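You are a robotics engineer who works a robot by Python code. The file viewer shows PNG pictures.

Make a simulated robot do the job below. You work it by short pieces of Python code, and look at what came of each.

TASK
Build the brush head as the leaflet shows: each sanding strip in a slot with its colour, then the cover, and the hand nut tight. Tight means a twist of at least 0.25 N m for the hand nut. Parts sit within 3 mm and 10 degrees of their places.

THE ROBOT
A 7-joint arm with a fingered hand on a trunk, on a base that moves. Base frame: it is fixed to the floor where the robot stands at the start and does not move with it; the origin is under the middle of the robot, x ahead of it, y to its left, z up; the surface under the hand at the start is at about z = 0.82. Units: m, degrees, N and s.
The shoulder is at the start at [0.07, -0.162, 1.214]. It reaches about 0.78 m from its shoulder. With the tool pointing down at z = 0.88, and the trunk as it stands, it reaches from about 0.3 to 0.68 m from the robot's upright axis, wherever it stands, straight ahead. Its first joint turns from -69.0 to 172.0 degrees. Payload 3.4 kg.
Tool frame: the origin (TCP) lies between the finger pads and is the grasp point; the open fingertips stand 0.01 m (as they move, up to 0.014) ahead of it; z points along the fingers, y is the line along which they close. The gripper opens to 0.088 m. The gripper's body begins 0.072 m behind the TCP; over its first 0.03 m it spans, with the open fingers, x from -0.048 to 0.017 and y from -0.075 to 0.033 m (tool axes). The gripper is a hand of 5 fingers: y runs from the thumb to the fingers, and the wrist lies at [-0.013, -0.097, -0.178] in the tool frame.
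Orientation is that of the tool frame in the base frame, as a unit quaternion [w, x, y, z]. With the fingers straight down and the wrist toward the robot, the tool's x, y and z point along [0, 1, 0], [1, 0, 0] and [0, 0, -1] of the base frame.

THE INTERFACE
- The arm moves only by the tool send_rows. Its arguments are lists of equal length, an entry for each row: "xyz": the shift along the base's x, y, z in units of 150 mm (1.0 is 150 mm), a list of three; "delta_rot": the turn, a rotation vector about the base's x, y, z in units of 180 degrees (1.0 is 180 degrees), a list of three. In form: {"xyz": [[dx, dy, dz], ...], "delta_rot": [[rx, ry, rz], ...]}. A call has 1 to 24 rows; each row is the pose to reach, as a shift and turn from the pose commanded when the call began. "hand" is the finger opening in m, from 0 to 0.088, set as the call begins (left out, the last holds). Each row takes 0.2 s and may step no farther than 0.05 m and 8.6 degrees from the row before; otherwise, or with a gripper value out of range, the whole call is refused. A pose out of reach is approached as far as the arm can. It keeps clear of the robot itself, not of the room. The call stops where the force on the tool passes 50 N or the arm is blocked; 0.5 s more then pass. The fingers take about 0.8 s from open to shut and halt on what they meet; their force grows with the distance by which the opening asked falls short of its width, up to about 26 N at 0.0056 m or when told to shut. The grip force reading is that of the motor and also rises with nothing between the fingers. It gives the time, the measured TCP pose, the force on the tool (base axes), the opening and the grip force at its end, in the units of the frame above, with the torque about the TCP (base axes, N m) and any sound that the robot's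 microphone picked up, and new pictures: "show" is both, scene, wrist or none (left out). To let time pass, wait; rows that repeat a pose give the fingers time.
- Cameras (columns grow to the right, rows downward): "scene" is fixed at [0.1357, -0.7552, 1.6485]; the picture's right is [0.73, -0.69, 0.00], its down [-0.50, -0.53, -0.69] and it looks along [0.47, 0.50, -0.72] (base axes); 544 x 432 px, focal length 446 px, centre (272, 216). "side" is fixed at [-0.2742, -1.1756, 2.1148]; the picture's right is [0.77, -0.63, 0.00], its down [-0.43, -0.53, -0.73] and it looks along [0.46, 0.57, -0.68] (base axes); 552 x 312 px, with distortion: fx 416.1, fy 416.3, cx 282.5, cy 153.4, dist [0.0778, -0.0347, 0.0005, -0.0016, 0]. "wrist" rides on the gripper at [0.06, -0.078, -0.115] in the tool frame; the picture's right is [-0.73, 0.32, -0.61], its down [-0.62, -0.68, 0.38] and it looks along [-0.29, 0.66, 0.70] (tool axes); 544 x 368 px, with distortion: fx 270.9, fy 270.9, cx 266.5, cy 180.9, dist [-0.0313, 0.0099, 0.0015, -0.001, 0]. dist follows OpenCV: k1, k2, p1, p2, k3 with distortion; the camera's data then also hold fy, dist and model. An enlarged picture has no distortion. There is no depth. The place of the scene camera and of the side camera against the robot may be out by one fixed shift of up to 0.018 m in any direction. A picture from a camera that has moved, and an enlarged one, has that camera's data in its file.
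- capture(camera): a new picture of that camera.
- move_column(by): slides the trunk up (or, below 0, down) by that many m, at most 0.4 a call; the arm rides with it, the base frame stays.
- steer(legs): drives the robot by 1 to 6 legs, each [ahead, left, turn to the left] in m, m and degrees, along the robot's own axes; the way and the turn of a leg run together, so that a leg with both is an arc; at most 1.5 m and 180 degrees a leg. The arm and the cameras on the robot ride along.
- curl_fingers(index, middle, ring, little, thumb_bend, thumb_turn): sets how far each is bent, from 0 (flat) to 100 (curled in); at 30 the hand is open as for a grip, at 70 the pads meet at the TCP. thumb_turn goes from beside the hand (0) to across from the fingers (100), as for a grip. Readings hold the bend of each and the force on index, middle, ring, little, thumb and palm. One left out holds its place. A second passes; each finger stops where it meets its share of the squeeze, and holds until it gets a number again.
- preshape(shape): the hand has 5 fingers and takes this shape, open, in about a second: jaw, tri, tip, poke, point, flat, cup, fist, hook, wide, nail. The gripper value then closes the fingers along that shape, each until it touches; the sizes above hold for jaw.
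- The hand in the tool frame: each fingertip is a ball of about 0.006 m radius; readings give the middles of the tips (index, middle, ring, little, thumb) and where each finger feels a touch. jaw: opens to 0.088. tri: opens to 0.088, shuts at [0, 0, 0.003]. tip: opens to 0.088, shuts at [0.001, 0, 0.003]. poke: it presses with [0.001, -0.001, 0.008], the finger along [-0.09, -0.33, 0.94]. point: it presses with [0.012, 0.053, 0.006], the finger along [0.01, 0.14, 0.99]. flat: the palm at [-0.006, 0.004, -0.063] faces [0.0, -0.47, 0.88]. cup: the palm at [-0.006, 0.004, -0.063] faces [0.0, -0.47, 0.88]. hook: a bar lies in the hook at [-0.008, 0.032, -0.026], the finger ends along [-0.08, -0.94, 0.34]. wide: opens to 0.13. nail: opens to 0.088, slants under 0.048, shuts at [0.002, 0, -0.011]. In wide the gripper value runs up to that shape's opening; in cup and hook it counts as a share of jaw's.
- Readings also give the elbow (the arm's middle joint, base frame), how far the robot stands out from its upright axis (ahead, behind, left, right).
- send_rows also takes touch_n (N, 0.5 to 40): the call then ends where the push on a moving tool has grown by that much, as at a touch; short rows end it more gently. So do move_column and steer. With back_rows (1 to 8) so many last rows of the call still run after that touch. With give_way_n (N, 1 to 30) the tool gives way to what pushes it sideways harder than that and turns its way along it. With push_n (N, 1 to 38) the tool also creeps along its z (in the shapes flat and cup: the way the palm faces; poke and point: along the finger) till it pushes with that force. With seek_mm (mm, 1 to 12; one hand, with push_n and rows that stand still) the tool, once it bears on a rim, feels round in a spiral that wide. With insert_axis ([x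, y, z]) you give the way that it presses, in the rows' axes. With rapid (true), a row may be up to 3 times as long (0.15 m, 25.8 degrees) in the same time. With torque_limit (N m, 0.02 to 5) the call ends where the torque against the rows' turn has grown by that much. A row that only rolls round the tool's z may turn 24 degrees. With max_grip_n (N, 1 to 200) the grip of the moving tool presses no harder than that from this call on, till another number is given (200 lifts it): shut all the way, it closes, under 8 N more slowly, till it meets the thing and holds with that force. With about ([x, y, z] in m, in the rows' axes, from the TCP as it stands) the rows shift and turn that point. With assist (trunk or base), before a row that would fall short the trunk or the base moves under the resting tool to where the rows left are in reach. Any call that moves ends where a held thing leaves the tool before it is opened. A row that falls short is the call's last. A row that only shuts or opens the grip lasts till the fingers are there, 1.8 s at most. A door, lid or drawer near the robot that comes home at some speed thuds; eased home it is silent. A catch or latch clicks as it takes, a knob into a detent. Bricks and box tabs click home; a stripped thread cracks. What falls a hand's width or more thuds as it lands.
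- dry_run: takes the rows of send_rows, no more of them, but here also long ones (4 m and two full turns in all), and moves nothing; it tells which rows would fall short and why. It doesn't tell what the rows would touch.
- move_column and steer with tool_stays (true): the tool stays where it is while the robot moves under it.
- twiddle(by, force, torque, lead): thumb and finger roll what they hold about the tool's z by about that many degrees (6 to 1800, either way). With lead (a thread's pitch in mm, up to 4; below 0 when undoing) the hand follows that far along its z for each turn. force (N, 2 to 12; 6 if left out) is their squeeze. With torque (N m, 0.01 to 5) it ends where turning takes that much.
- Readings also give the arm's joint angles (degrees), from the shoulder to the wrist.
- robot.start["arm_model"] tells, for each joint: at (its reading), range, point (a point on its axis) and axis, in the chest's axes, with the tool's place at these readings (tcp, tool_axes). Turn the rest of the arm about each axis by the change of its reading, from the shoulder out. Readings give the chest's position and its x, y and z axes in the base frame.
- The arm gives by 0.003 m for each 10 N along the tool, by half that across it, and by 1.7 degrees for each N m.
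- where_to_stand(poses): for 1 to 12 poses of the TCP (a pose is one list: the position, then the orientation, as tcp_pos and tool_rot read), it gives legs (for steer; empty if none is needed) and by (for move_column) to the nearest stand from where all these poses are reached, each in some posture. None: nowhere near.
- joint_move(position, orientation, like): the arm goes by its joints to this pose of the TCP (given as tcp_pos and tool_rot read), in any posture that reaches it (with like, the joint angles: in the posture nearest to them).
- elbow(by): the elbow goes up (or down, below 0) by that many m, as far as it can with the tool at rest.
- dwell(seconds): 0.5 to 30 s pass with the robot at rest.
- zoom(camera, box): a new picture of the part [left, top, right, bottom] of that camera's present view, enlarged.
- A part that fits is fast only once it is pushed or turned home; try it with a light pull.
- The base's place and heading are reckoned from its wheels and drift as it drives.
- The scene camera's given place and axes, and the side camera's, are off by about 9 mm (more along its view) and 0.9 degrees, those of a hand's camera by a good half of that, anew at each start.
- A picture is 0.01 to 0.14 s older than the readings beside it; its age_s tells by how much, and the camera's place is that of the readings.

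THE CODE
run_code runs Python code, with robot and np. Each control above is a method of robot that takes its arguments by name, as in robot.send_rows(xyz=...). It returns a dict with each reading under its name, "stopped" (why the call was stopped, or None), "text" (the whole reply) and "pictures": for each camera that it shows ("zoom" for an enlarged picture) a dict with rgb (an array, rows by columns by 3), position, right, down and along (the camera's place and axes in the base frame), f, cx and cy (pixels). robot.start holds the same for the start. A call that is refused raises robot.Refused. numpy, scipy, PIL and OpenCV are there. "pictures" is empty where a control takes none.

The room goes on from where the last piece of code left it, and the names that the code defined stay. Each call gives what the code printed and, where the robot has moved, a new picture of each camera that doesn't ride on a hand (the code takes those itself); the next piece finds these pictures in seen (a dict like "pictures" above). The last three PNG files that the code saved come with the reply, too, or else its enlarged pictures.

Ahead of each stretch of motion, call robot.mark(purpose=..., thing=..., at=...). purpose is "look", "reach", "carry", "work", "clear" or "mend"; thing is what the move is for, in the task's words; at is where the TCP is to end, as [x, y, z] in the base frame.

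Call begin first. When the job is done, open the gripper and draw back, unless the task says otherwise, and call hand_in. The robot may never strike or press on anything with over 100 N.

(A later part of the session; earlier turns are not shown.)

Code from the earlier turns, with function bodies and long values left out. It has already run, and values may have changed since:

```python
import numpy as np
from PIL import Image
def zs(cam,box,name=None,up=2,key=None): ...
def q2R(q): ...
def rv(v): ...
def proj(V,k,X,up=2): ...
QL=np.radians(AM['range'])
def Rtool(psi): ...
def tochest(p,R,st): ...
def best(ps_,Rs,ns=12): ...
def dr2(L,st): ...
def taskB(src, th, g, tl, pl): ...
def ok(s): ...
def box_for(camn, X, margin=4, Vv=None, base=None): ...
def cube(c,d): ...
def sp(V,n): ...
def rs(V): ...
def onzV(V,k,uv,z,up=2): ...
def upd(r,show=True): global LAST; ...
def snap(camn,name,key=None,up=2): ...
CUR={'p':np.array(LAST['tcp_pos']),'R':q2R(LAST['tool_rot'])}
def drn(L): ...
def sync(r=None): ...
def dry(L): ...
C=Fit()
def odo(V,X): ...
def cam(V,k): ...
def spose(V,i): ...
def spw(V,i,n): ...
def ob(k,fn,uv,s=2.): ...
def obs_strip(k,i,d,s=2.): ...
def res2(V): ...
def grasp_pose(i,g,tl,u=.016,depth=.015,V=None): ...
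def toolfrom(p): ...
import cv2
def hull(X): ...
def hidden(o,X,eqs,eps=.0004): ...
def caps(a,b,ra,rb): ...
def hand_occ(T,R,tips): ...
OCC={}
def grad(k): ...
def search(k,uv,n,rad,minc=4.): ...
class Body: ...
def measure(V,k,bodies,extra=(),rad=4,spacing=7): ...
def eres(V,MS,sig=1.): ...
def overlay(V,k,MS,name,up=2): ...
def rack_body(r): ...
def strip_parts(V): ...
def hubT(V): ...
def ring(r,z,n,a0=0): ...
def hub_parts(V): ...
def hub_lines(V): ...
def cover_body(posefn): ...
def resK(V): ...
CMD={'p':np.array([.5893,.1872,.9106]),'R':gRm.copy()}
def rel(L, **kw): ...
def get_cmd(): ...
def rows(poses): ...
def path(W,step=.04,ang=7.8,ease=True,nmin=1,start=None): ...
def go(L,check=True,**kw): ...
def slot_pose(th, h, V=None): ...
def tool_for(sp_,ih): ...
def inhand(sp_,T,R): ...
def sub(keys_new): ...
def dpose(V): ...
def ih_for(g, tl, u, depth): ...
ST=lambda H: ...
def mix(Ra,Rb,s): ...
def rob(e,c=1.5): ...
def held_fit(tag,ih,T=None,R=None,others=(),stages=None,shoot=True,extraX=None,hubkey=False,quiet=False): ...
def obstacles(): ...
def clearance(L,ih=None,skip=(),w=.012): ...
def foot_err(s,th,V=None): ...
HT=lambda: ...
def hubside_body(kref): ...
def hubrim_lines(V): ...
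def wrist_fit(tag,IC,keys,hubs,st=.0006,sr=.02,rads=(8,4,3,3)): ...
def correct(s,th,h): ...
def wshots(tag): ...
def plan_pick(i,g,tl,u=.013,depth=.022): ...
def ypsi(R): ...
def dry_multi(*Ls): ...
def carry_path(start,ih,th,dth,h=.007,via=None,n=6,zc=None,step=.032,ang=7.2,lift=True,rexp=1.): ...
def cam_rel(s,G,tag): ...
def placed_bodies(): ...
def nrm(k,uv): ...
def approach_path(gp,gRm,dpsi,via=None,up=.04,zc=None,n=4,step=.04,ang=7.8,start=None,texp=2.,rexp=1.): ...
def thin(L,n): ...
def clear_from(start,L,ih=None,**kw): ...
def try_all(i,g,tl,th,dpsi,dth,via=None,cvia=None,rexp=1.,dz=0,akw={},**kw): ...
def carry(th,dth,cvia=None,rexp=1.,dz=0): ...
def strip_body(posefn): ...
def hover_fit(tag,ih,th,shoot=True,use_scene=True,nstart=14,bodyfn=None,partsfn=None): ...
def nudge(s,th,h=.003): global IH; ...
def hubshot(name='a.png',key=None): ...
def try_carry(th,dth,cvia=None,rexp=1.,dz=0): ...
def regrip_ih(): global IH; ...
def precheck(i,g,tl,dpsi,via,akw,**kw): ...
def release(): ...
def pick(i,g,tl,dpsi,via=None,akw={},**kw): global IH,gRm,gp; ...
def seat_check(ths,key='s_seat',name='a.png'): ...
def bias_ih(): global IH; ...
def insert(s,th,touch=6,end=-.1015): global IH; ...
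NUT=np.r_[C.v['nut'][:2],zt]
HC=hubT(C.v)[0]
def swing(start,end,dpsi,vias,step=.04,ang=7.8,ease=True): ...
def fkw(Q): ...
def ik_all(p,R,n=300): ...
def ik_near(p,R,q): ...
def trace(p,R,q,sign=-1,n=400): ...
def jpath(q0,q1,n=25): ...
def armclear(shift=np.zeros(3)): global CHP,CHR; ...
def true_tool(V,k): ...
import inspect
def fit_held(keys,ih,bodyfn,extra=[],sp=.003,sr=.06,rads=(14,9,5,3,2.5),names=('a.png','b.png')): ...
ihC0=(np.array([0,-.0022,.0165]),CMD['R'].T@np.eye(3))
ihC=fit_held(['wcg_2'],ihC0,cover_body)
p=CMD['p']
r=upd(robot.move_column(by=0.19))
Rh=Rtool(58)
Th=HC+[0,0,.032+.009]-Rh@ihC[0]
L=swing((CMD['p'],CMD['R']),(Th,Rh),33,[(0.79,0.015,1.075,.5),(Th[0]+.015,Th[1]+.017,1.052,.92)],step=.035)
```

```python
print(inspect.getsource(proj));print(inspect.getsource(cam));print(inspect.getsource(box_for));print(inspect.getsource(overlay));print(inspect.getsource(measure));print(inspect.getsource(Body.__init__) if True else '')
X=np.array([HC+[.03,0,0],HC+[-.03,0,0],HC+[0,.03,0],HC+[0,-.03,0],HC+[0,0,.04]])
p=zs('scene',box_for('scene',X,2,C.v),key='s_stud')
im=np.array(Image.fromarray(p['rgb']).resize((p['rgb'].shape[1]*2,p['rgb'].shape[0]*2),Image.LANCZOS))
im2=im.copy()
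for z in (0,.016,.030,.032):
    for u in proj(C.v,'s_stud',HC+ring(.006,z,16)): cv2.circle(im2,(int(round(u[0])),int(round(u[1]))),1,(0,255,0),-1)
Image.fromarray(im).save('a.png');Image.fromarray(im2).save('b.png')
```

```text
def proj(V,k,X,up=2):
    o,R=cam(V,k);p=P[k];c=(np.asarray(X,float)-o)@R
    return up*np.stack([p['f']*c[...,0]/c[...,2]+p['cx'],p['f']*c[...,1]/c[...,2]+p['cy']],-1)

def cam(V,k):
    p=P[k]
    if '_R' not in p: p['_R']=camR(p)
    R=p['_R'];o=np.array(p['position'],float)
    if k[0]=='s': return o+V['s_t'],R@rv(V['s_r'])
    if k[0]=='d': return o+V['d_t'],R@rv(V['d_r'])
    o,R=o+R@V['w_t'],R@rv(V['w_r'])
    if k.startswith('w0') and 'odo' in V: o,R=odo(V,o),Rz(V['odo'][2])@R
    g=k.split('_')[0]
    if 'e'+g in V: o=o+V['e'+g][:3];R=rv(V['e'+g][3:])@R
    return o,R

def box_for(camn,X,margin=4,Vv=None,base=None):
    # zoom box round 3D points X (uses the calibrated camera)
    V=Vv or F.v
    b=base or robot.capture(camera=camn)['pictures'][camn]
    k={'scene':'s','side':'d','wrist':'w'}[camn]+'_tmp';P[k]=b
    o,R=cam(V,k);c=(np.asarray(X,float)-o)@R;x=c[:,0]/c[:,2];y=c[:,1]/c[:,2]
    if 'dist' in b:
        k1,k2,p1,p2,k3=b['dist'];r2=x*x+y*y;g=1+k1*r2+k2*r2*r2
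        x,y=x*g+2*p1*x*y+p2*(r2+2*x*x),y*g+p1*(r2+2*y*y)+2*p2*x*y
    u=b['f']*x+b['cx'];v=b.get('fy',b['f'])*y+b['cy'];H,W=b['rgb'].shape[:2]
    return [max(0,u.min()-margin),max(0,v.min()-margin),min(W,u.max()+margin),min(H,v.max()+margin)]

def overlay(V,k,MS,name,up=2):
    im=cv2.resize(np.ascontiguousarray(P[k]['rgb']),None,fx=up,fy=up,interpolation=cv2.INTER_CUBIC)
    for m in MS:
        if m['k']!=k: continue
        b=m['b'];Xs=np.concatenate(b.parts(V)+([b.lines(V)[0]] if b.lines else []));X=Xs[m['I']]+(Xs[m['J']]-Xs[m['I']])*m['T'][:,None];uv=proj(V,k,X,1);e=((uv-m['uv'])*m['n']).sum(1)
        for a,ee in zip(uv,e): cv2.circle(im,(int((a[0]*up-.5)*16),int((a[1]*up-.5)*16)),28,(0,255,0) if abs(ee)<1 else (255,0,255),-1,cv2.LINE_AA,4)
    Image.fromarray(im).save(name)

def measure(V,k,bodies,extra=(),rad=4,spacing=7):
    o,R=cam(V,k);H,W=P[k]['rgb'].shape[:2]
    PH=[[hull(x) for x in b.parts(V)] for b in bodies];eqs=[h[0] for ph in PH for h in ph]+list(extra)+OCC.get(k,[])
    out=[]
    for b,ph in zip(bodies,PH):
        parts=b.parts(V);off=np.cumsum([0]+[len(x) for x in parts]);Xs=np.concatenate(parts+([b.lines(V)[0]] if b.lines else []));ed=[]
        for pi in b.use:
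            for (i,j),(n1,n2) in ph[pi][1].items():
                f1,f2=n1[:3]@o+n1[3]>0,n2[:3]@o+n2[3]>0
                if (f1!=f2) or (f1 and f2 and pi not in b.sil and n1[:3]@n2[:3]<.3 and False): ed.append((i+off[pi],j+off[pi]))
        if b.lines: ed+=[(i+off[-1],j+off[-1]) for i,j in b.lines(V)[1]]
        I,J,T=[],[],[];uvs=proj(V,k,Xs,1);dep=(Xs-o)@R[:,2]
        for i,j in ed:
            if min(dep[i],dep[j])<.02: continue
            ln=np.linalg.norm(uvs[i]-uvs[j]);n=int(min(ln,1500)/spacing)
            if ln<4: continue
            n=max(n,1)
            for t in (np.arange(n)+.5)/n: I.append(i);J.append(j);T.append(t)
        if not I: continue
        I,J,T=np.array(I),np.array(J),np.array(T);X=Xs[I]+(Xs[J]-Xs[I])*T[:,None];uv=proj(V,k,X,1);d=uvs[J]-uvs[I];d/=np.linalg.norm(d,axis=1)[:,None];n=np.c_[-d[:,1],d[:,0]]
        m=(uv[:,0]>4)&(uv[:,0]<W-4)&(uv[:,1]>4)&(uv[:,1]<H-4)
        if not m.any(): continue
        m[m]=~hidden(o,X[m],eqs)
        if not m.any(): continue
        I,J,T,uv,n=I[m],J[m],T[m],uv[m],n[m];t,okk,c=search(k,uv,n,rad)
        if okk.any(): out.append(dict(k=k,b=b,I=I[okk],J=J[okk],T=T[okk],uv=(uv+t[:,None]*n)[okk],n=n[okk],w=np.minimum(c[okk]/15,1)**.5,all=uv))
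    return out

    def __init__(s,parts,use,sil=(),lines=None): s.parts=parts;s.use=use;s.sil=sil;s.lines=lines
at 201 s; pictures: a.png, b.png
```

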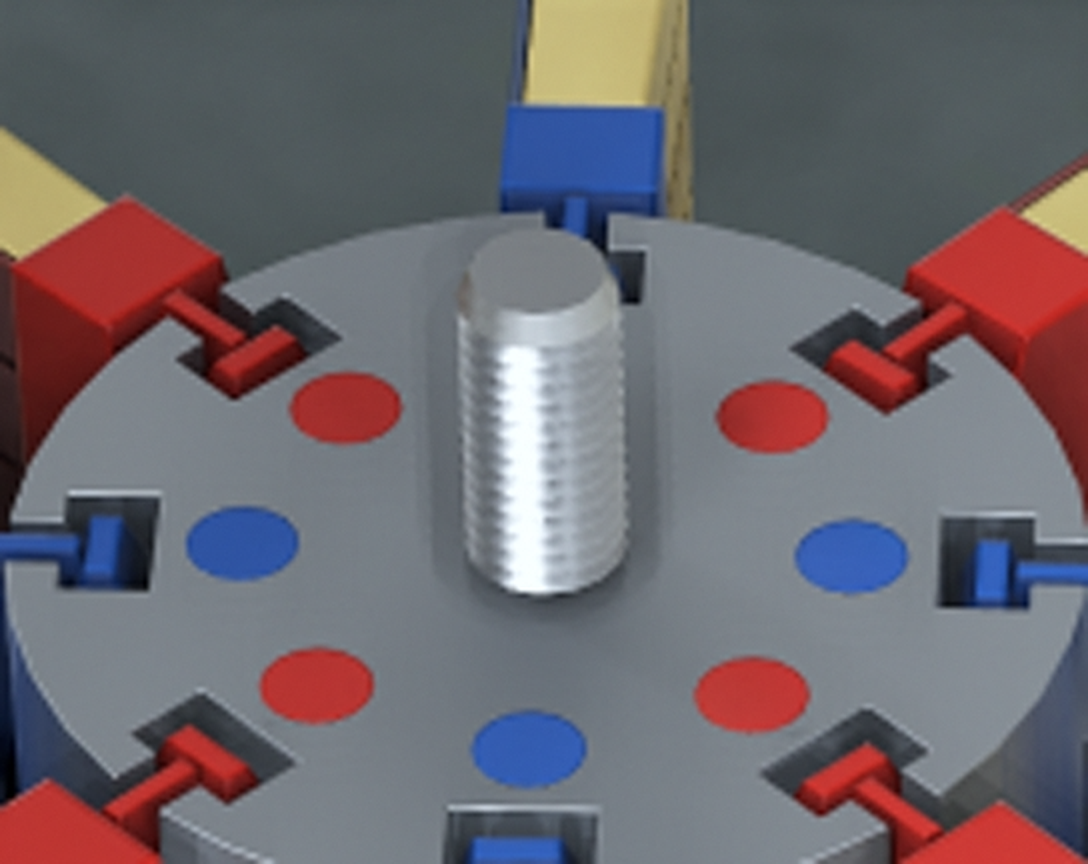

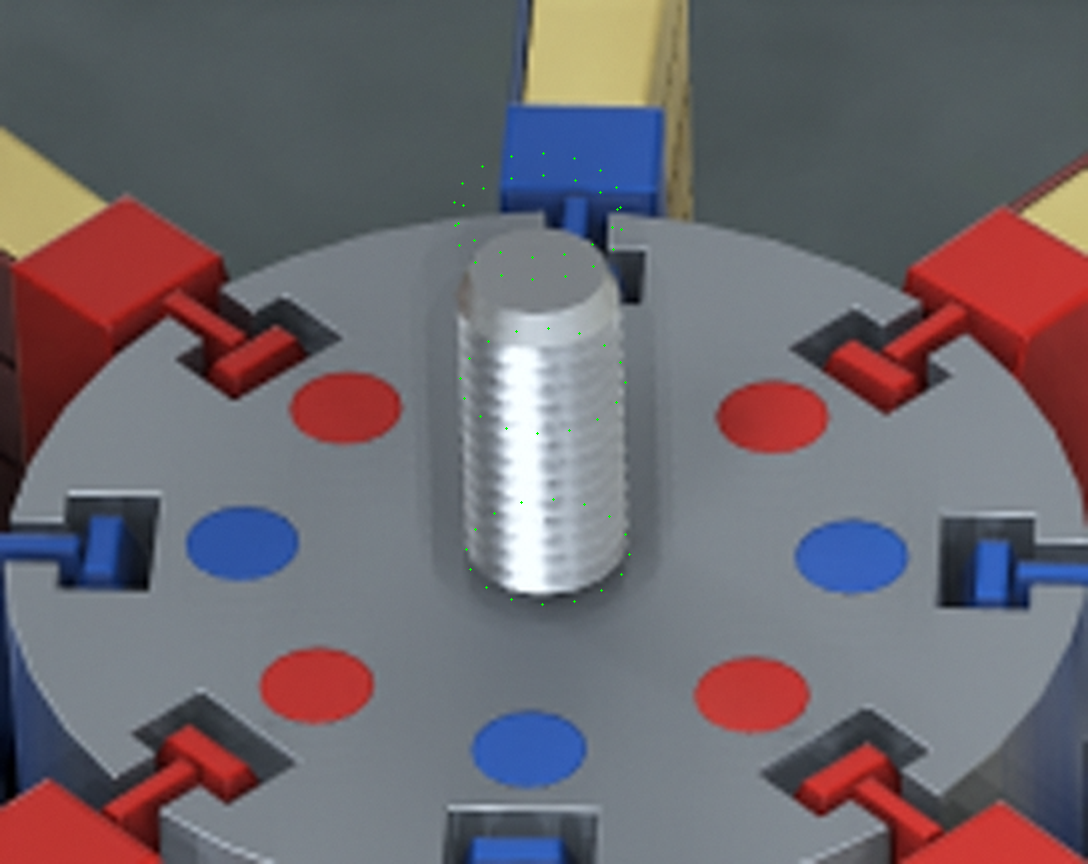

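```python
STUD=.0262
Th=HC+[0,0,STUD+.007]-Rh@ihC[0]
L=swing((CMD['p'],CMD['R']),(Th,Rh),33,[(0.79,0.015,1.068,.5),(Th[0]+.015,Th[1]+.017,1.044,.92)],step=.035)
print(len(L),dry(L),Th)
r=go(L)
print(r['fingertips'],r['touch'],r['chest position'],armclear())
s,G=hover_fit('cv1',ihC,None,bodyfn=cover_body,nstart=8)
print('cover underside - HC (mm)',(s[0]-HC)*1000,'axis deg',np.degrees(s[1][:,2]))
```

```text
13 OK [ 0.6623 -0.1258  1.0256]
t 205.1 stop None tcp [0.6612, -0.1274, 1.027] q [-0.001, 0.278, 0.961, -0.001] F [-0.3, 0.2, -1.3] T [-0.03, 0.0, -0.03] w 0.0267 g 12.0 ff [5.1, 7.1, 0.1, 0.0, 11.4, 0.1] J [88.0, 75.2, -115.5, 124.8, 69.1, -31.4, 5.9]
[[0.0068, 0.0184, 0.0033], [-0.0073, 0.0183, 0.0021], [-0.0221, -0.0047, -0.0549], [-0.0313, -0.0037, -0.0593], [0.0007, -0.0235, 0.0024]] [[0.0058, 0.0155, 0.0032], [-0.007, 0.0148, 0.0034], None, None, [-0.0015, -0.0193, 0.0021]] [0.2455, 0.0144, 1.3283] (220, 232)
scores [107, 58, 58, 55, 45, 40, 37, 37] hub inl 1.0 shift [1.3821 2.7928 1.2644] rot(tool) [0.574  1.1164 1.6954] ew [ 0.0005  0.0011  0.0006  0.0001 -0.0008  0.0005] inl 0.88
cover underside - HC (mm) [-0.2704  1.1981 35.8924] axis deg [ 1.2276  0.4174 57.2811]
at 205 s; pictures: scene, side, a.png, b.png
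```

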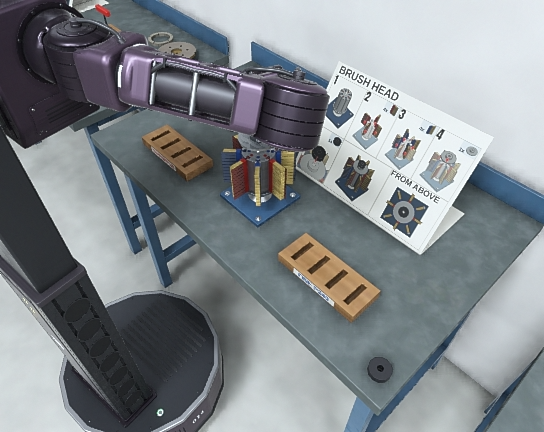

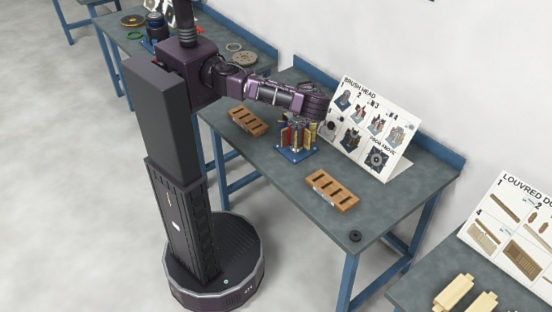

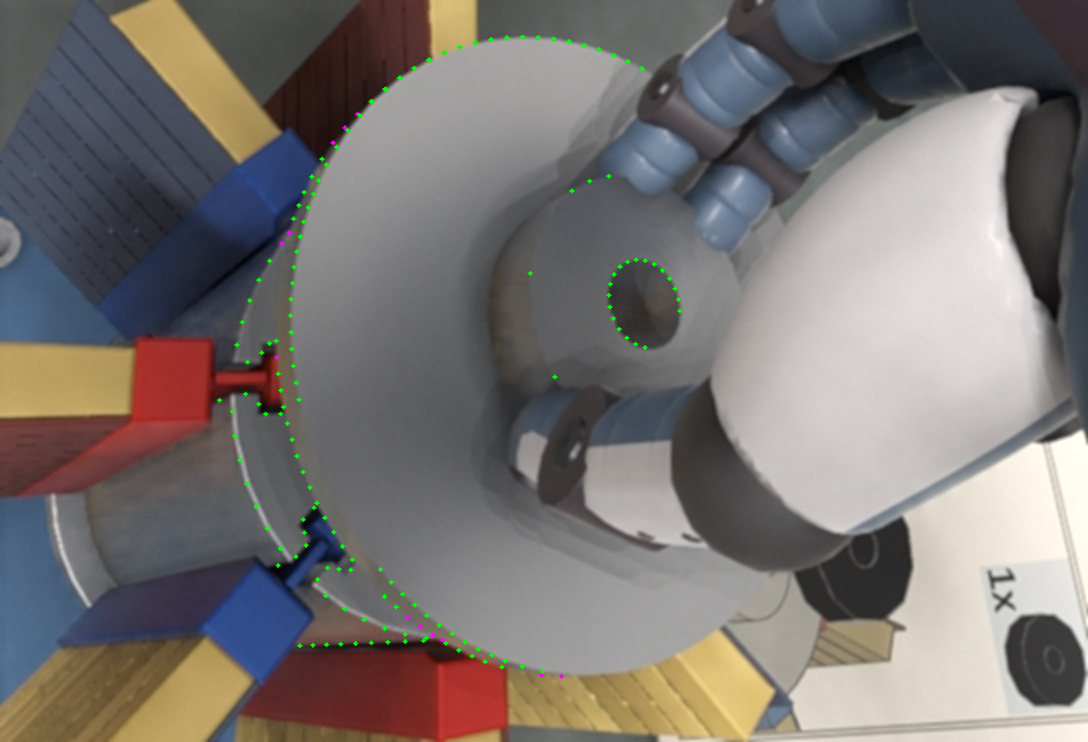

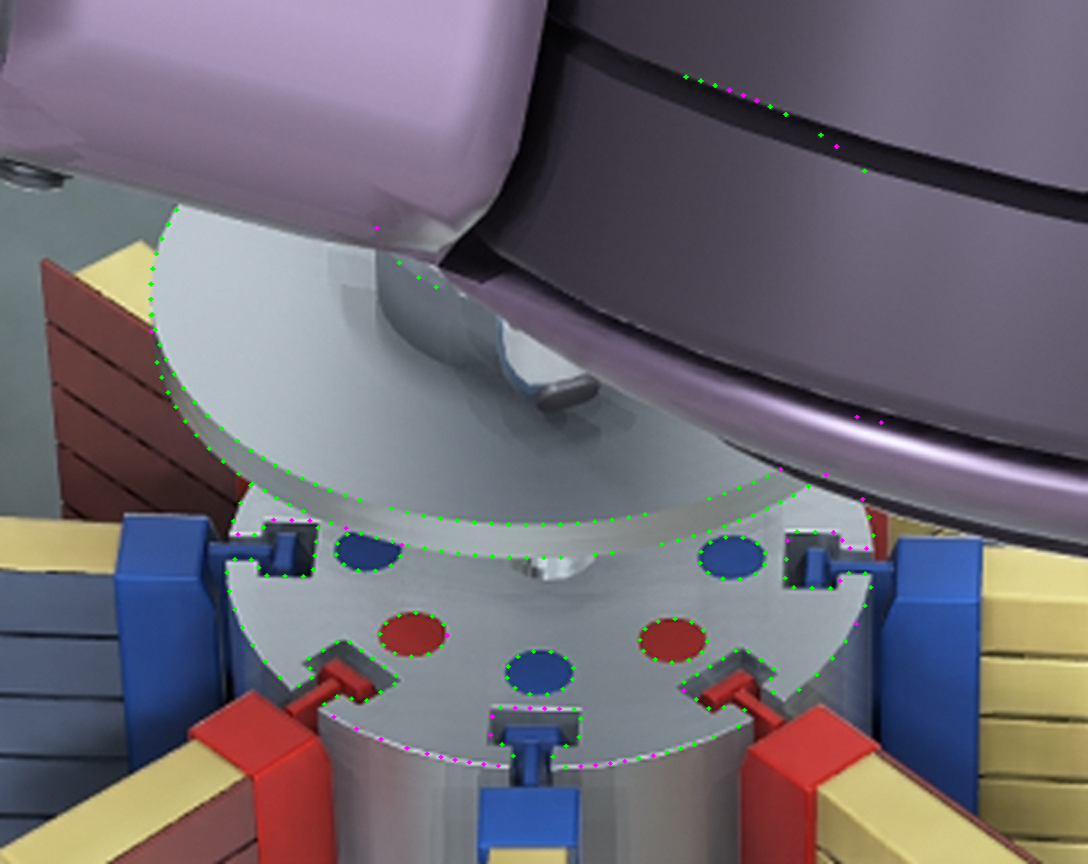

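```python
def level_target(s,tgt):
    # commanded pose that brings the held part (measured pose s) level with its origin at tgt
    a=s[1][:,2];ax=np.cross(a,[0,0,1.]);Q=rv(ax/max(np.linalg.norm(ax),1e-9)*np.arcsin(np.linalg.norm(ax)))
    return tgt+Q@(CMD['p']-s[0]),Q@CMD['R']
p0,R0=level_target(s,HC)
zz=[.033,.030,.028,.026,.024,.022,.019,.015,.011,.007,.004,.002,.0005,-.001,-.002]
L=[(p0+[0,0,z],R0) for z in zz]
print(p0,dry(L))
r=go(L,touch_n=4)
print(r['fingertips'],r['touch'],'height above seat (cmd)',(CMD['p']-p0)*1000)
X=np.r_[HC+ring(.05,0,8),HC+ring(.05,.03,8)]
zs('wrist',box_for('wrist',X,12,C.v),'a.png',key='wcv2_h');zs('scene',box_for('scene',X,4,C.v),'b.png',key='s_cv2')
```

```text
[ 0.6623 -0.1271  0.9897] OK
t 206.9 stop stopped in row 6: the force on the tool changed by as much as was asked; the commanded pose now lies on the row's line, as far along as the tool got tcp [0.6626, -0.1273, 1.0168] q [0.009, 0.277, 0.961, 0.006] F [0.1, 0.5, -0.2] T [0.0, 0.0, 0.0] w 0.0273 g 11.7 ff [5.3, 7.3, 0.0, 0.1, 11.6, 0.0] J [85.6, 75.1, -115.5, 124.1, 65.5, -28.9, 7.2]

cmd [ 0.6619 -0.1275  1.0162]
[[0.0068, 0.0184, 0.0033], [-0.0073, 0.0183, 0.0021], [-0.0221, -0.0047, -0.0549], [-0.0313, -0.0037, -0.0593], [0.0004, -0.0239, 0.0024]] [[0.0061, 0.0147, 0.003], [-0.0069, 0.014, 0.0032], None, None, [-0.0004, -0.02, 0.0019]] height above seat (cmd) [-0.4217 -0.4008 26.4926]
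at 207 s; pictures: scene, side, a.png, b.png
```

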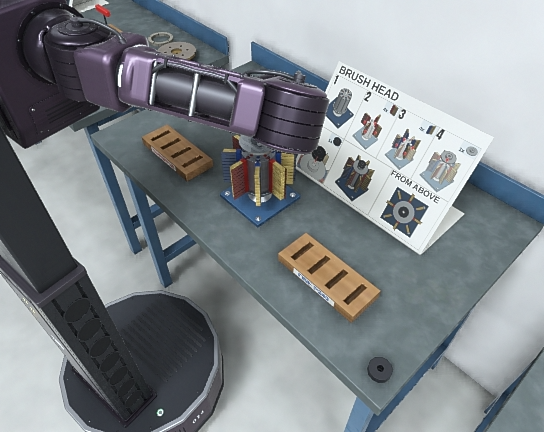

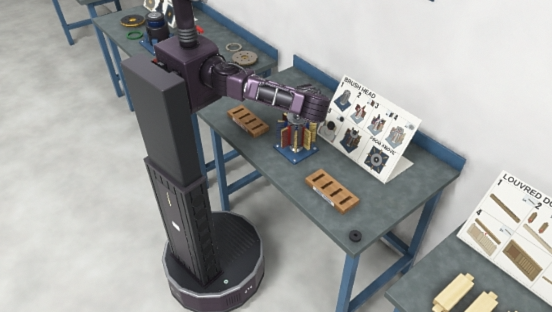

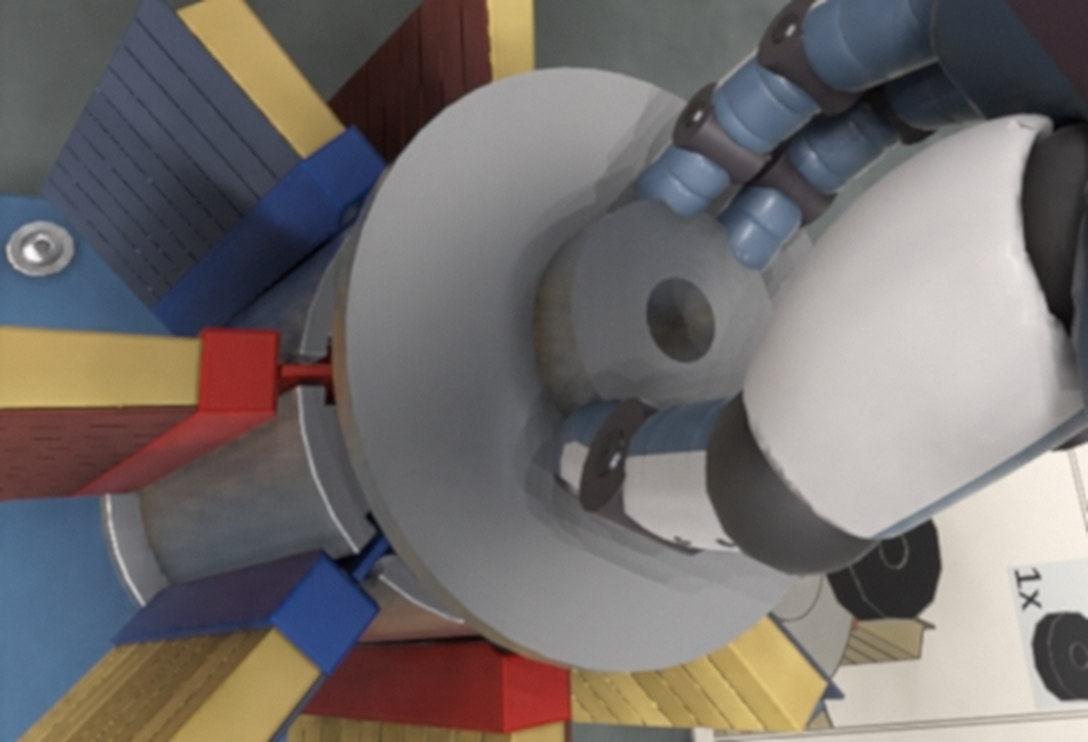

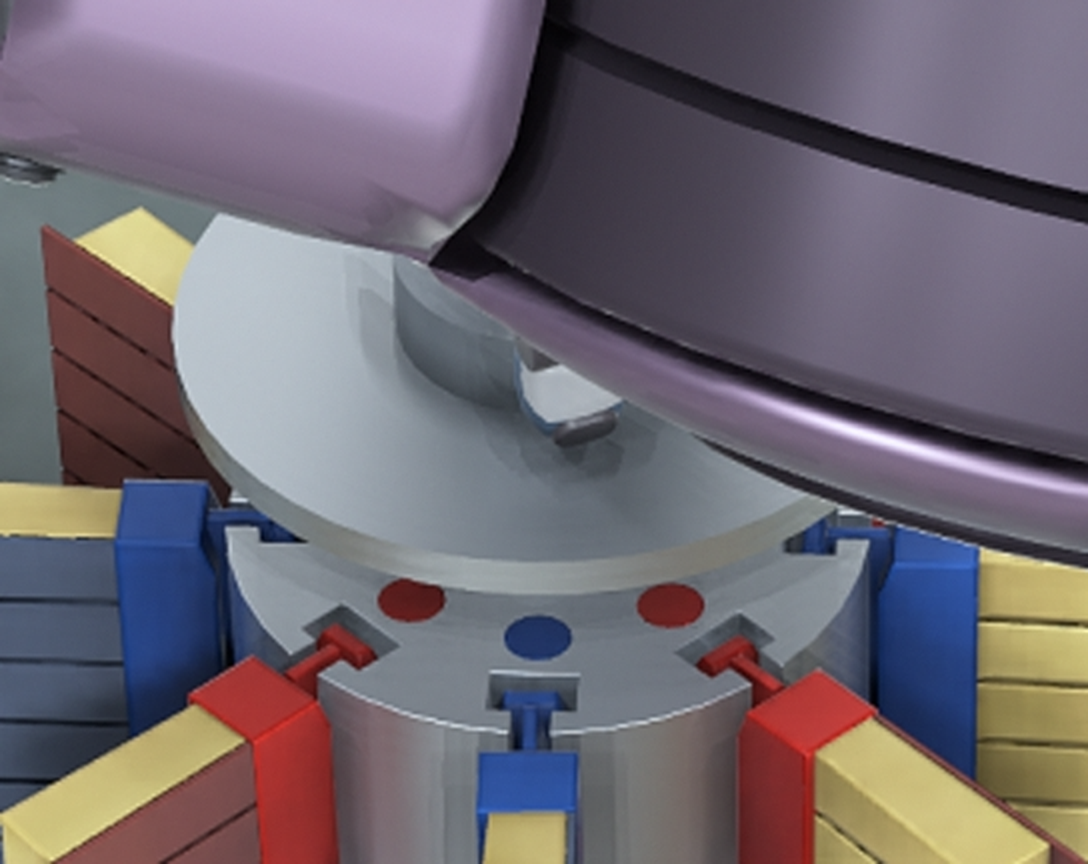

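```python
ihC2=inhand(s,np.array([0.6612,-0.1274,1.027]),Rtool(58));print(ihC2[0]*1000)
s2,G2=hover_fit('cv2',ihC2,None,bodyfn=cover_body,nstart=14)
print('cover underside - HC (mm)',(s2[0]-HC)*1000,'axis deg',np.degrees(s2[1][:,2]))
print(hubT(C.v), HC)
```

```text
[-1.7152  0.3276 14.6707]
scores [122, 120, 119, 118, 118, 118, 116, 116, 114, 113, 113, 111, 94, 66] hub inl 0.86 shift [ 0.1035 -1.2873 -0.0231] rot(tool) [-0.0193  0.0334  1.0452] ew [ 0.0005  0.0013  0.0007  0.     -0.0007  0.0006] inl 0.88
cover underside - HC (mm) [ 1.5172  0.0814 25.7007] axis deg [ 0.0727 -0.0177 57.2957]
(array([ 0.6631, -0.1292,  0.9764]), array([[ 0.9999, -0.0101,  0.    ],
       [ 0.0101,  0.9999,  0.    ],
       [ 0.    ,  0.    ,  1.    ]])) [ 0.6631 -0.1292  0.9764]
at 207 s; pictures: a.png, b.png
```

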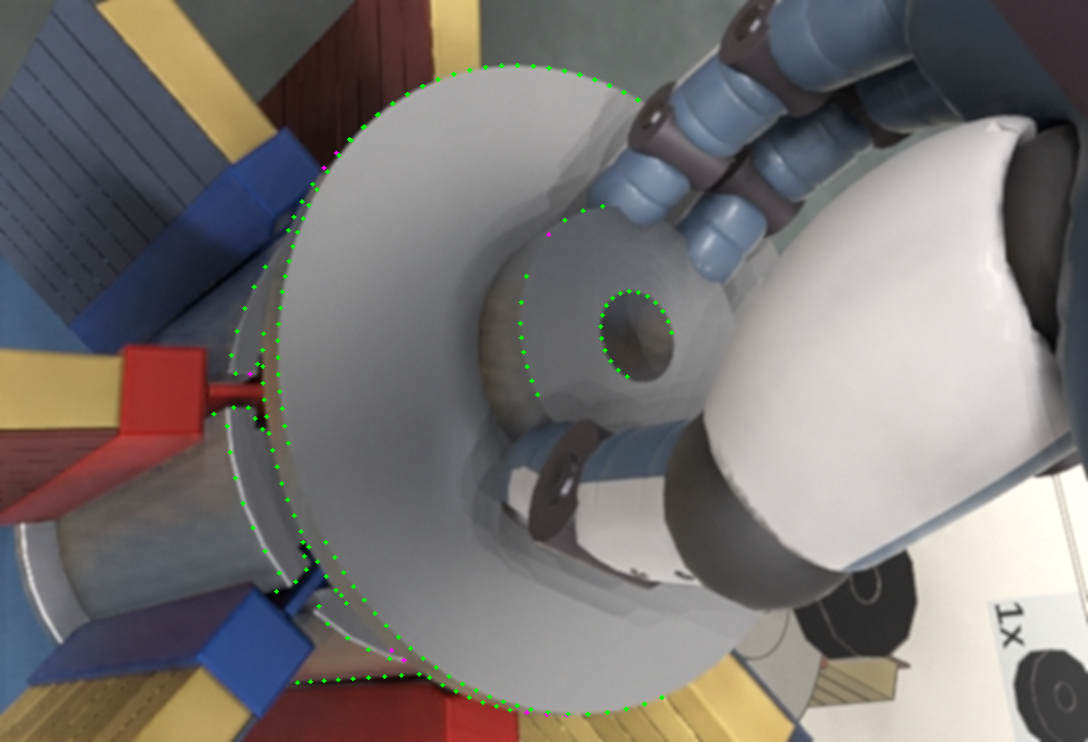

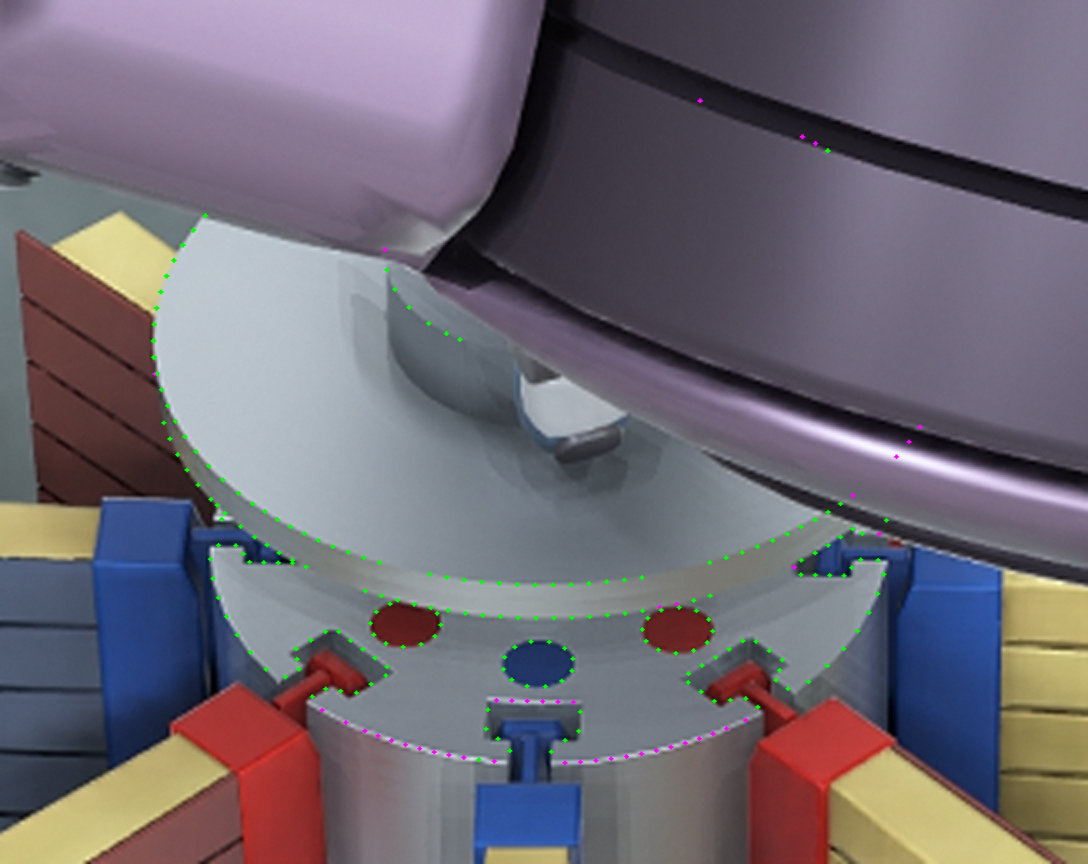

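```python
p0=CMD['p']-(s2[0]-HC);R0=CMD['R']
zz=[.0262,.0255,.024,.022,.019,.015,.011,.007,.004,.002,.0005,-.001,-.002]
L=[(p0+[0,0,z],R0) for z in zz]
print(p0,dry(L))
r=go(L,touch_n=5)
print(r['fingertips'],r['touch'],'height above seat (cmd)',(CMD['p']-p0)*1000, r['text'][:200])
ihC3=inhand(s2,np.array([0.6626, -0.1273, 1.0168]),q2R([0.009, 0.277, 0.961, 0.006]))
s3,G3=hover_fit('cv3',ihC3,None,bodyfn=cover_body,nstart=10)
print('cover underside - HC (mm)',(s3[0]-HC)*1000,'axis deg',np.degrees(s3[1][:,2]))
```

```text
[ 0.6604 -0.1276  0.9905] OK
t 210.2 stop stopped in row 13: the force on the tool changed by as much as was asked; the commanded pose now lies on the row's line, as far along as the tool got tcp [0.6597, -0.1293, 0.9905] q [0.009, 0.277, 0.961, 0.006] F [-0.7, -0.6, 0.0] T [0.0, 0.01, 0.02] w 0.0274 g 12.4 ff [5.3, 7.2, 0.1, 0.0, 11.9, 0.1] J [80.8, 73.3, -115.6, 121.4, 60.2, -25.3, 9.9]

cmd [ 0.6604 -0.1277  0.9914]
[[0.0079, 0.0172, 0.0028], [-0.0073, 0.0183, 0.0021], [-0.0221, -0.0047, -0.0549], [-0.0313, -0.0037, -0.0593], [-0.0015, -0.0225, 0.0023]] [[0.0056, 0.0133, 0.0022], [-0.0079, 0.015, 0.0027], None, None, [-0.0009, -0.0195, 0.0027]] height above seat (cmd) [-0.0371 -0.0665  0.9778] time_s: 210.2
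tcp_pos: [0.6597, -0.1293, 0.9905]
tool_rot: [0.009, 0.277, 0.961, 0.006]
contact_force: [-0.7, -0.6, 0.0]
wrist_torque: [0.0, 0.01, 0.02]
gripper_width: 0.0274
grip_force: 12.4
shape: t
scores [109, 107, 107, 106, 106, 106, 106, 105, 104, 76] hub inl 0.0 shift [1.5679 1.2412 0.7617] rot(tool) [-0.1122 -0.2215 -0.064 ] ew [ 0.0008  0.0008  0.0003  0.0007 -0.0007  0.0002] inl 0.94
cover underside - HC (mm) [ 0.2504 -0.6814  0.172 ] axis deg [-0.175   0.0065 57.2955]
at 210 s; pictures: scene, side, a.png, b.png
```

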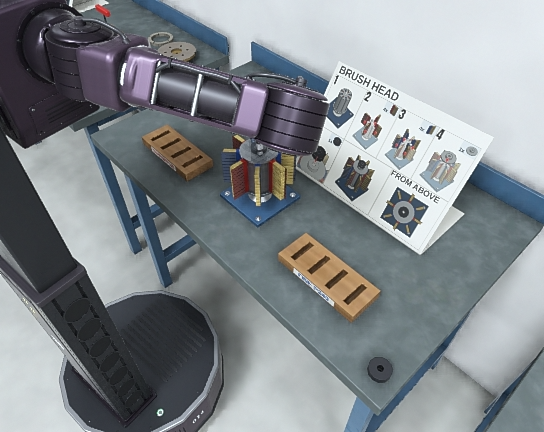

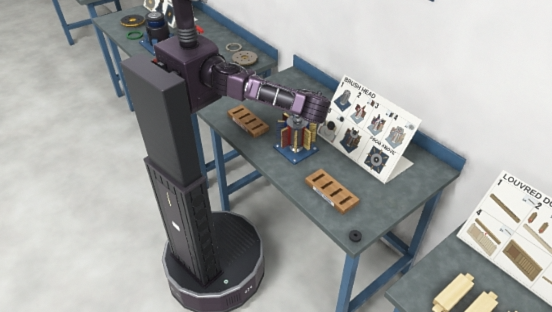

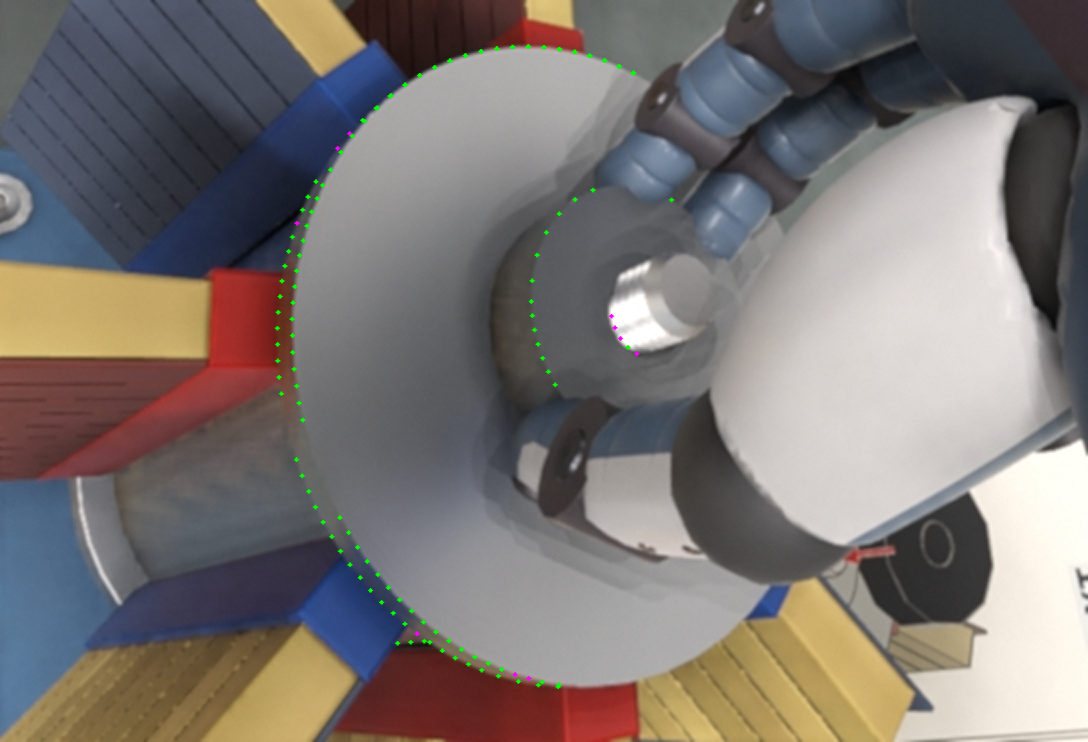

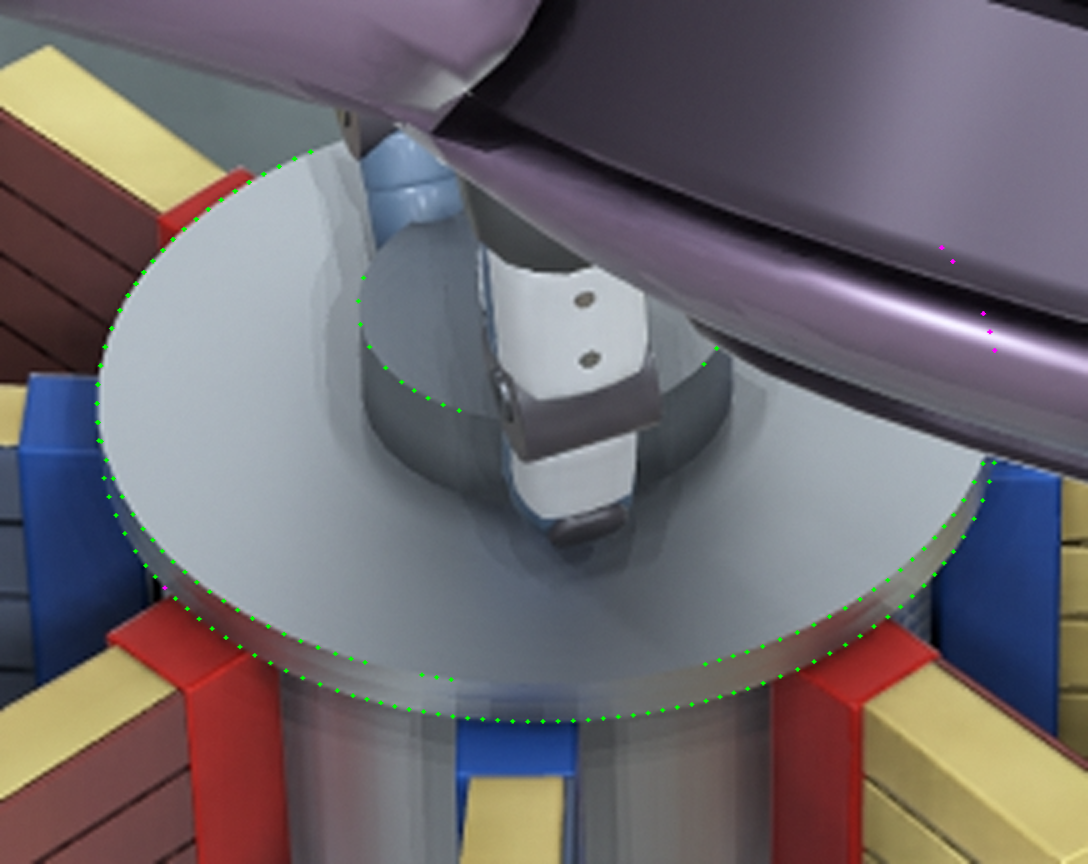

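```python
X=np.r_[NUT+ring(.03,0,8),NUT+ring(.03,.015,8)]
zs('scene',box_for('scene',X,3,C.v),'a.png',key='s_nut');zs('side',box_for('side',X,4,C.v),'b.png',key='d_nut')
print([k for k in C.v if 'nut' in k.lower()], [ (k,C.v[k]) for k in C.v if 'nut' in k.lower()])
for psi in (-15,-30,-45,-60,-75):
    Rn=Rtool(psi);Tn=NUT+[0,0,.011]
    L=swing((CMD['p'],CMD['R']),(Tn,Rn),psi-58,[(CMD['p'][0],CMD['p'][1]-.003,1.025,.03),(0.63,-0.25,1.035,.3),(0.56,-0.5,0.96,.75),(Tn[0],Tn[1],.87,1)])
    print(psi,len(L),dry(L)[:400])
for H in (1.22,1.25,1.28,1.30,1.33):
    st=(0.2455,0.0144,8.0,H);out=[]
    for psi in (-90,-75,-60,-45,-30,-15,0):
        pp=[tochest(NUT+[0,0,z],Rtool(psi),st) for z in (0.05,0.011)]
        Q,m=best(np.array([a for a,b in pp]),np.array([b for a,b in pp]))
        out.append(round(float(m.min()),1))
    print(H,out)
```

```text
Traceback (most recent call last):
  File "code105", line 2, in <module>
    zs('scene',box_for('scene',X,3,C.v),'a.png',key='s_nut');zs('side',box_for('side',X,4,C.v),'b.png',key='d_nut')
                                                                       ~~~~~~~^^^^^^^^^^^^^^^^
  File "code19", line 7, in box_for
    o,R=cam(V,k);c=(np.asarray(X,float)-o)@R;x=c[:,0]/c[:,2];y=c[:,1]/c[:,2]
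        ~~~^^^^^
  File "code26", line 16, in cam
    if k[0]=='d': return o+V['d_t'],R@rv(V['d_r'])
                           ~^^^^^^^
KeyError: 'd_t'
at 210 s; pictures: a.png
```

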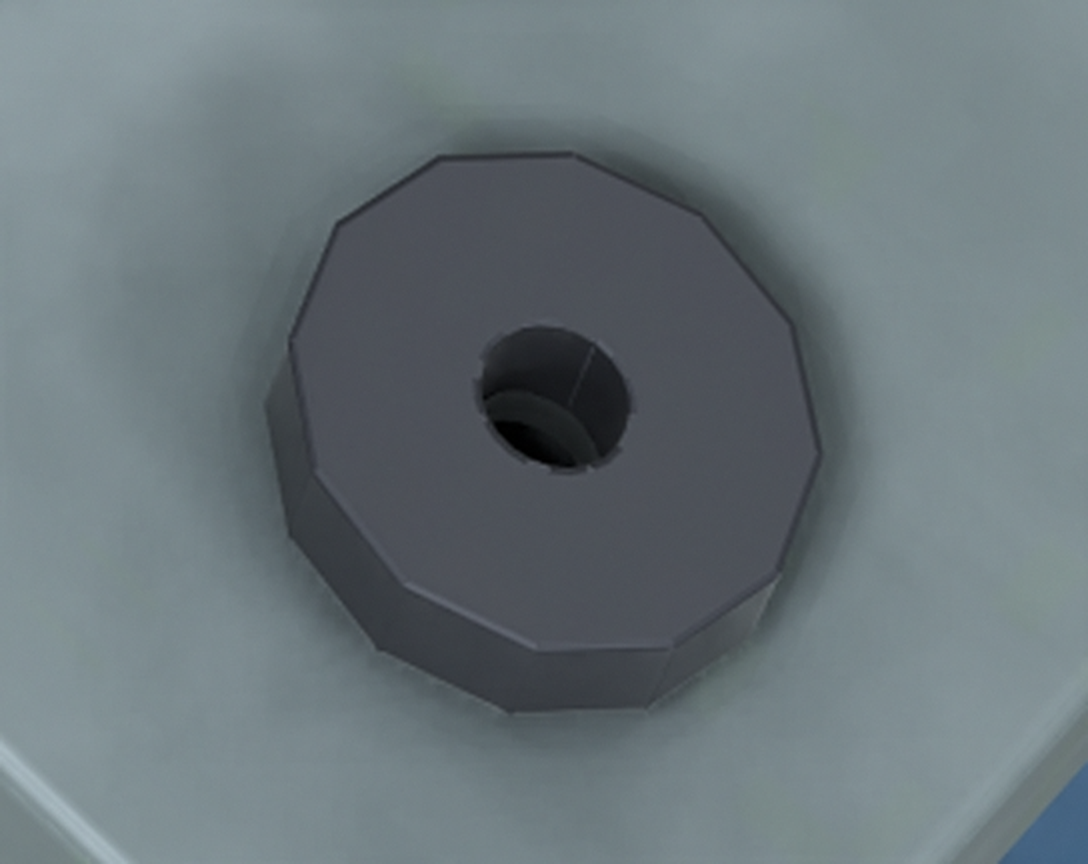

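```python
print([ (k,C.v[k]) for k in C.v if 'nut' in k.lower()])
top=np.array([(438,156),(574,152),(702,213),(793,325),(821,453),(779,575),(670,649),(536,650),(404,586),(314,471),(290,343),(337,223)],float)
bot={7:(509,713),6:(647,711),8:(378,649),9:(290,535),10:(265,408)}
from scipy.optimize import least_squares as lsq
def nutpts(x,z): a=x[2]-np.radians(30)*np.arange(12);return np.c_[x[0]+x[3]*np.cos(a),x[1]+x[3]*np.sin(a),np.full(12,z)]
def res(x): return np.r_[(proj(C.v,'s_nut',nutpts(x,.8211+x[4]))-top).ravel(),(proj(C.v,'s_nut',nutpts(x,.8211)[list(bot)])-np.array(list(bot.values()))).ravel()]
X0=onzV(C.v,'s_nut',top[0],.835);o_=lsq(res,[NUT[0],NUT[1],np.arctan2(X0[1]-NUT[1],X0[0]-NUT[0]),.023,.0137],x_scale=[.001,.001,.05,.001,.001])
print(o_.x,np.degrees(o_.x[2])%30,np.abs(o_.fun).max())
hp=np.array([onzV(C.v,'s_nut',u,.8211+o_.x[4]) for u in[(545,324),(634,405),(567,473),(477,385)]]);print(np.linalg.norm(hp[:,:2]-o_.x[:2],axis=1))
for psi in (-15,-30,-45,-60,-75):
    Rn=Rtool(psi);Tn=NUT+[0,0,.011]
    L=swing((CMD['p'],CMD['R']),(Tn,Rn),psi-58,[(CMD['p'][0],CMD['p'][1]-.003,1.025,.03),(0.63,-0.25,1.035,.3),(0.56,-0.5,0.96,.75),(Tn[0],Tn[1],.87,1)])
    print(psi,len(L),dry(L)[:400])
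for H in (1.22,1.25,1.28,1.30,1.33):
    st=(0.2455,0.0144,8.0,H);out=[]
    for psi in (-90,-75,-60,-45,-30,-15,0):
        pp=[tochest(NUT+[0,0,z],Rtool(psi),st) for z in (0.05,0.011)]
        Q,m=best(np.array([a for a,b in pp]),np.array([b for a,b in pp]))
        out.append(round(float(m.min()),1))
    print(H,out)
```

```text
[('nut', array([ 0.5237, -0.6327,  0.0137,  0.023 ,  0.0282]))]
[ 0.5237 -0.6328  1.1259  0.023   0.0137] 4.509383396729405 4.240826204607174
[0.0067 0.0068 0.0068 0.0067]
-15 18 r18:j1,3:0.0
-30 18 OK
-45 18 OK
-60 19 OK
-75 20 OK
1.22 [31.1, 24.4, 24.2, 31.5, 38.6, 23.2, 23.4]
1.25 [35.0, 42.9, 25.7, 22.2, 33.0, 26.1, 18.2]
1.28 [28.1, 25.1, 25.5, 21.1, 28.8, 31.6, -99.0]
1.3 [30.2, 21.5, 24.9, 21.8, 30.9, 14.3, -99.0]
1.33 [35.3, 31.7, 27.6, 34.8, 22.9, -99.0, -99.0]
at 210 s; pictures: scene, side
```

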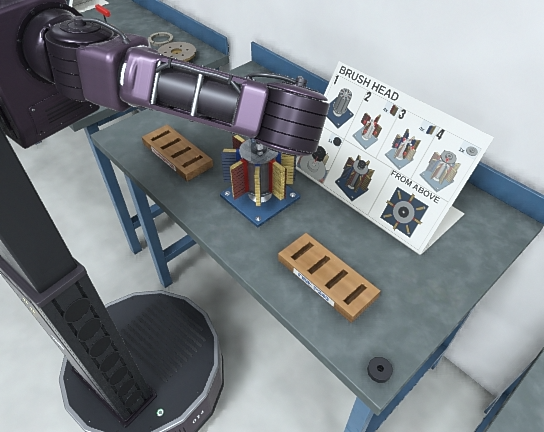

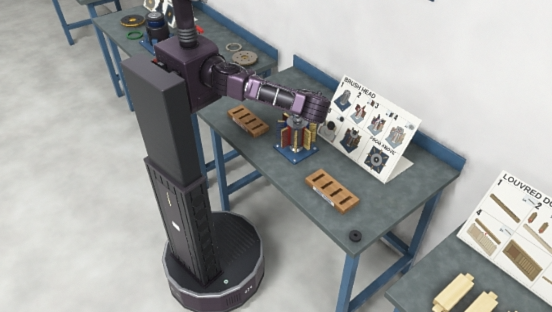

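```python
NUT=np.array([0.5237,-0.6328,0.8211]);PSN=-40.5;Rn=Rtool(PSN)
Tn=NUT+[0,0,.0115]-Rn@np.array([-.001,-.002,0])
p=CMD['p'].copy()
L=swing((p,CMD['R']),(Tn+[0,0,.035],Rn),PSN-58,[(p[0],p[1]-.001,1.022,.02),(0.635,-0.235,1.04,.3),(0.555,-0.52,0.965,.8),(Tn[0]+.003,Tn[1]+.012,.893,.99)])
print(len(L),dry(L),clearance(L,w=.066))
for l in L: print(l[0])
robot.mark(purpose='clear',thing='cover',at=[float(p[0]),float(p[1]),1.022])
r=go([(p,CMD['R'])],hand=0.052,check=False)
print(r['fingertips'],r['touch'])
```

```text
17 OK {'hand-pl90': (17, 0), 'hand-pl270': (19, 0), 'hand-pl45': (17, 0), 'hand-pl225': (15, 0), 'hand-hub': (15, 0), 'hand-stud': (10, 0)}
[ 0.6604 -0.1281  1.0133]
[ 0.6583 -0.1384  1.0293]
[ 0.6513 -0.1684  1.0358]
[ 0.6421 -0.2065  1.0392]
[ 0.6329 -0.2434  1.0399]
[ 0.6226 -0.2816  1.0367]
[ 0.6121 -0.3194  1.0303]
[ 0.6014 -0.3567  1.0217]
[ 0.5907 -0.3936  1.0113]
[ 0.5802 -0.43    0.9995]
[ 0.5699 -0.4662  0.9866]
[ 0.5599 -0.502   0.9725]
[ 0.5504 -0.5373  0.9571]
[ 0.5417 -0.5711  0.938 ]
[ 0.5338 -0.602   0.9144]
[ 0.5276 -0.6265  0.884 ]
[ 0.5259 -0.6333  0.8676]
t 211.7 stop None tcp [0.66, -0.1291, 0.9905] q [0.009, 0.277, 0.961, 0.006] F [-0.5, 0.1, 0.6] T [0.02, 0.05, -0.01] w 0.0521 g 0.2 ff [0.0, 0.0, 0.0, 0.0, 0.0, 0.1] J [80.8, 73.3, -115.5, 121.4, 60.1, -25.3, 10.0]
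Traceback (most recent call last):
  File "code107", line 9, in <module>
    print(r['fingertips'],r['touch'])
                          ~^^^^^^^^^
KeyError: 'touch'
at 212 s; pictures: scene, side
```

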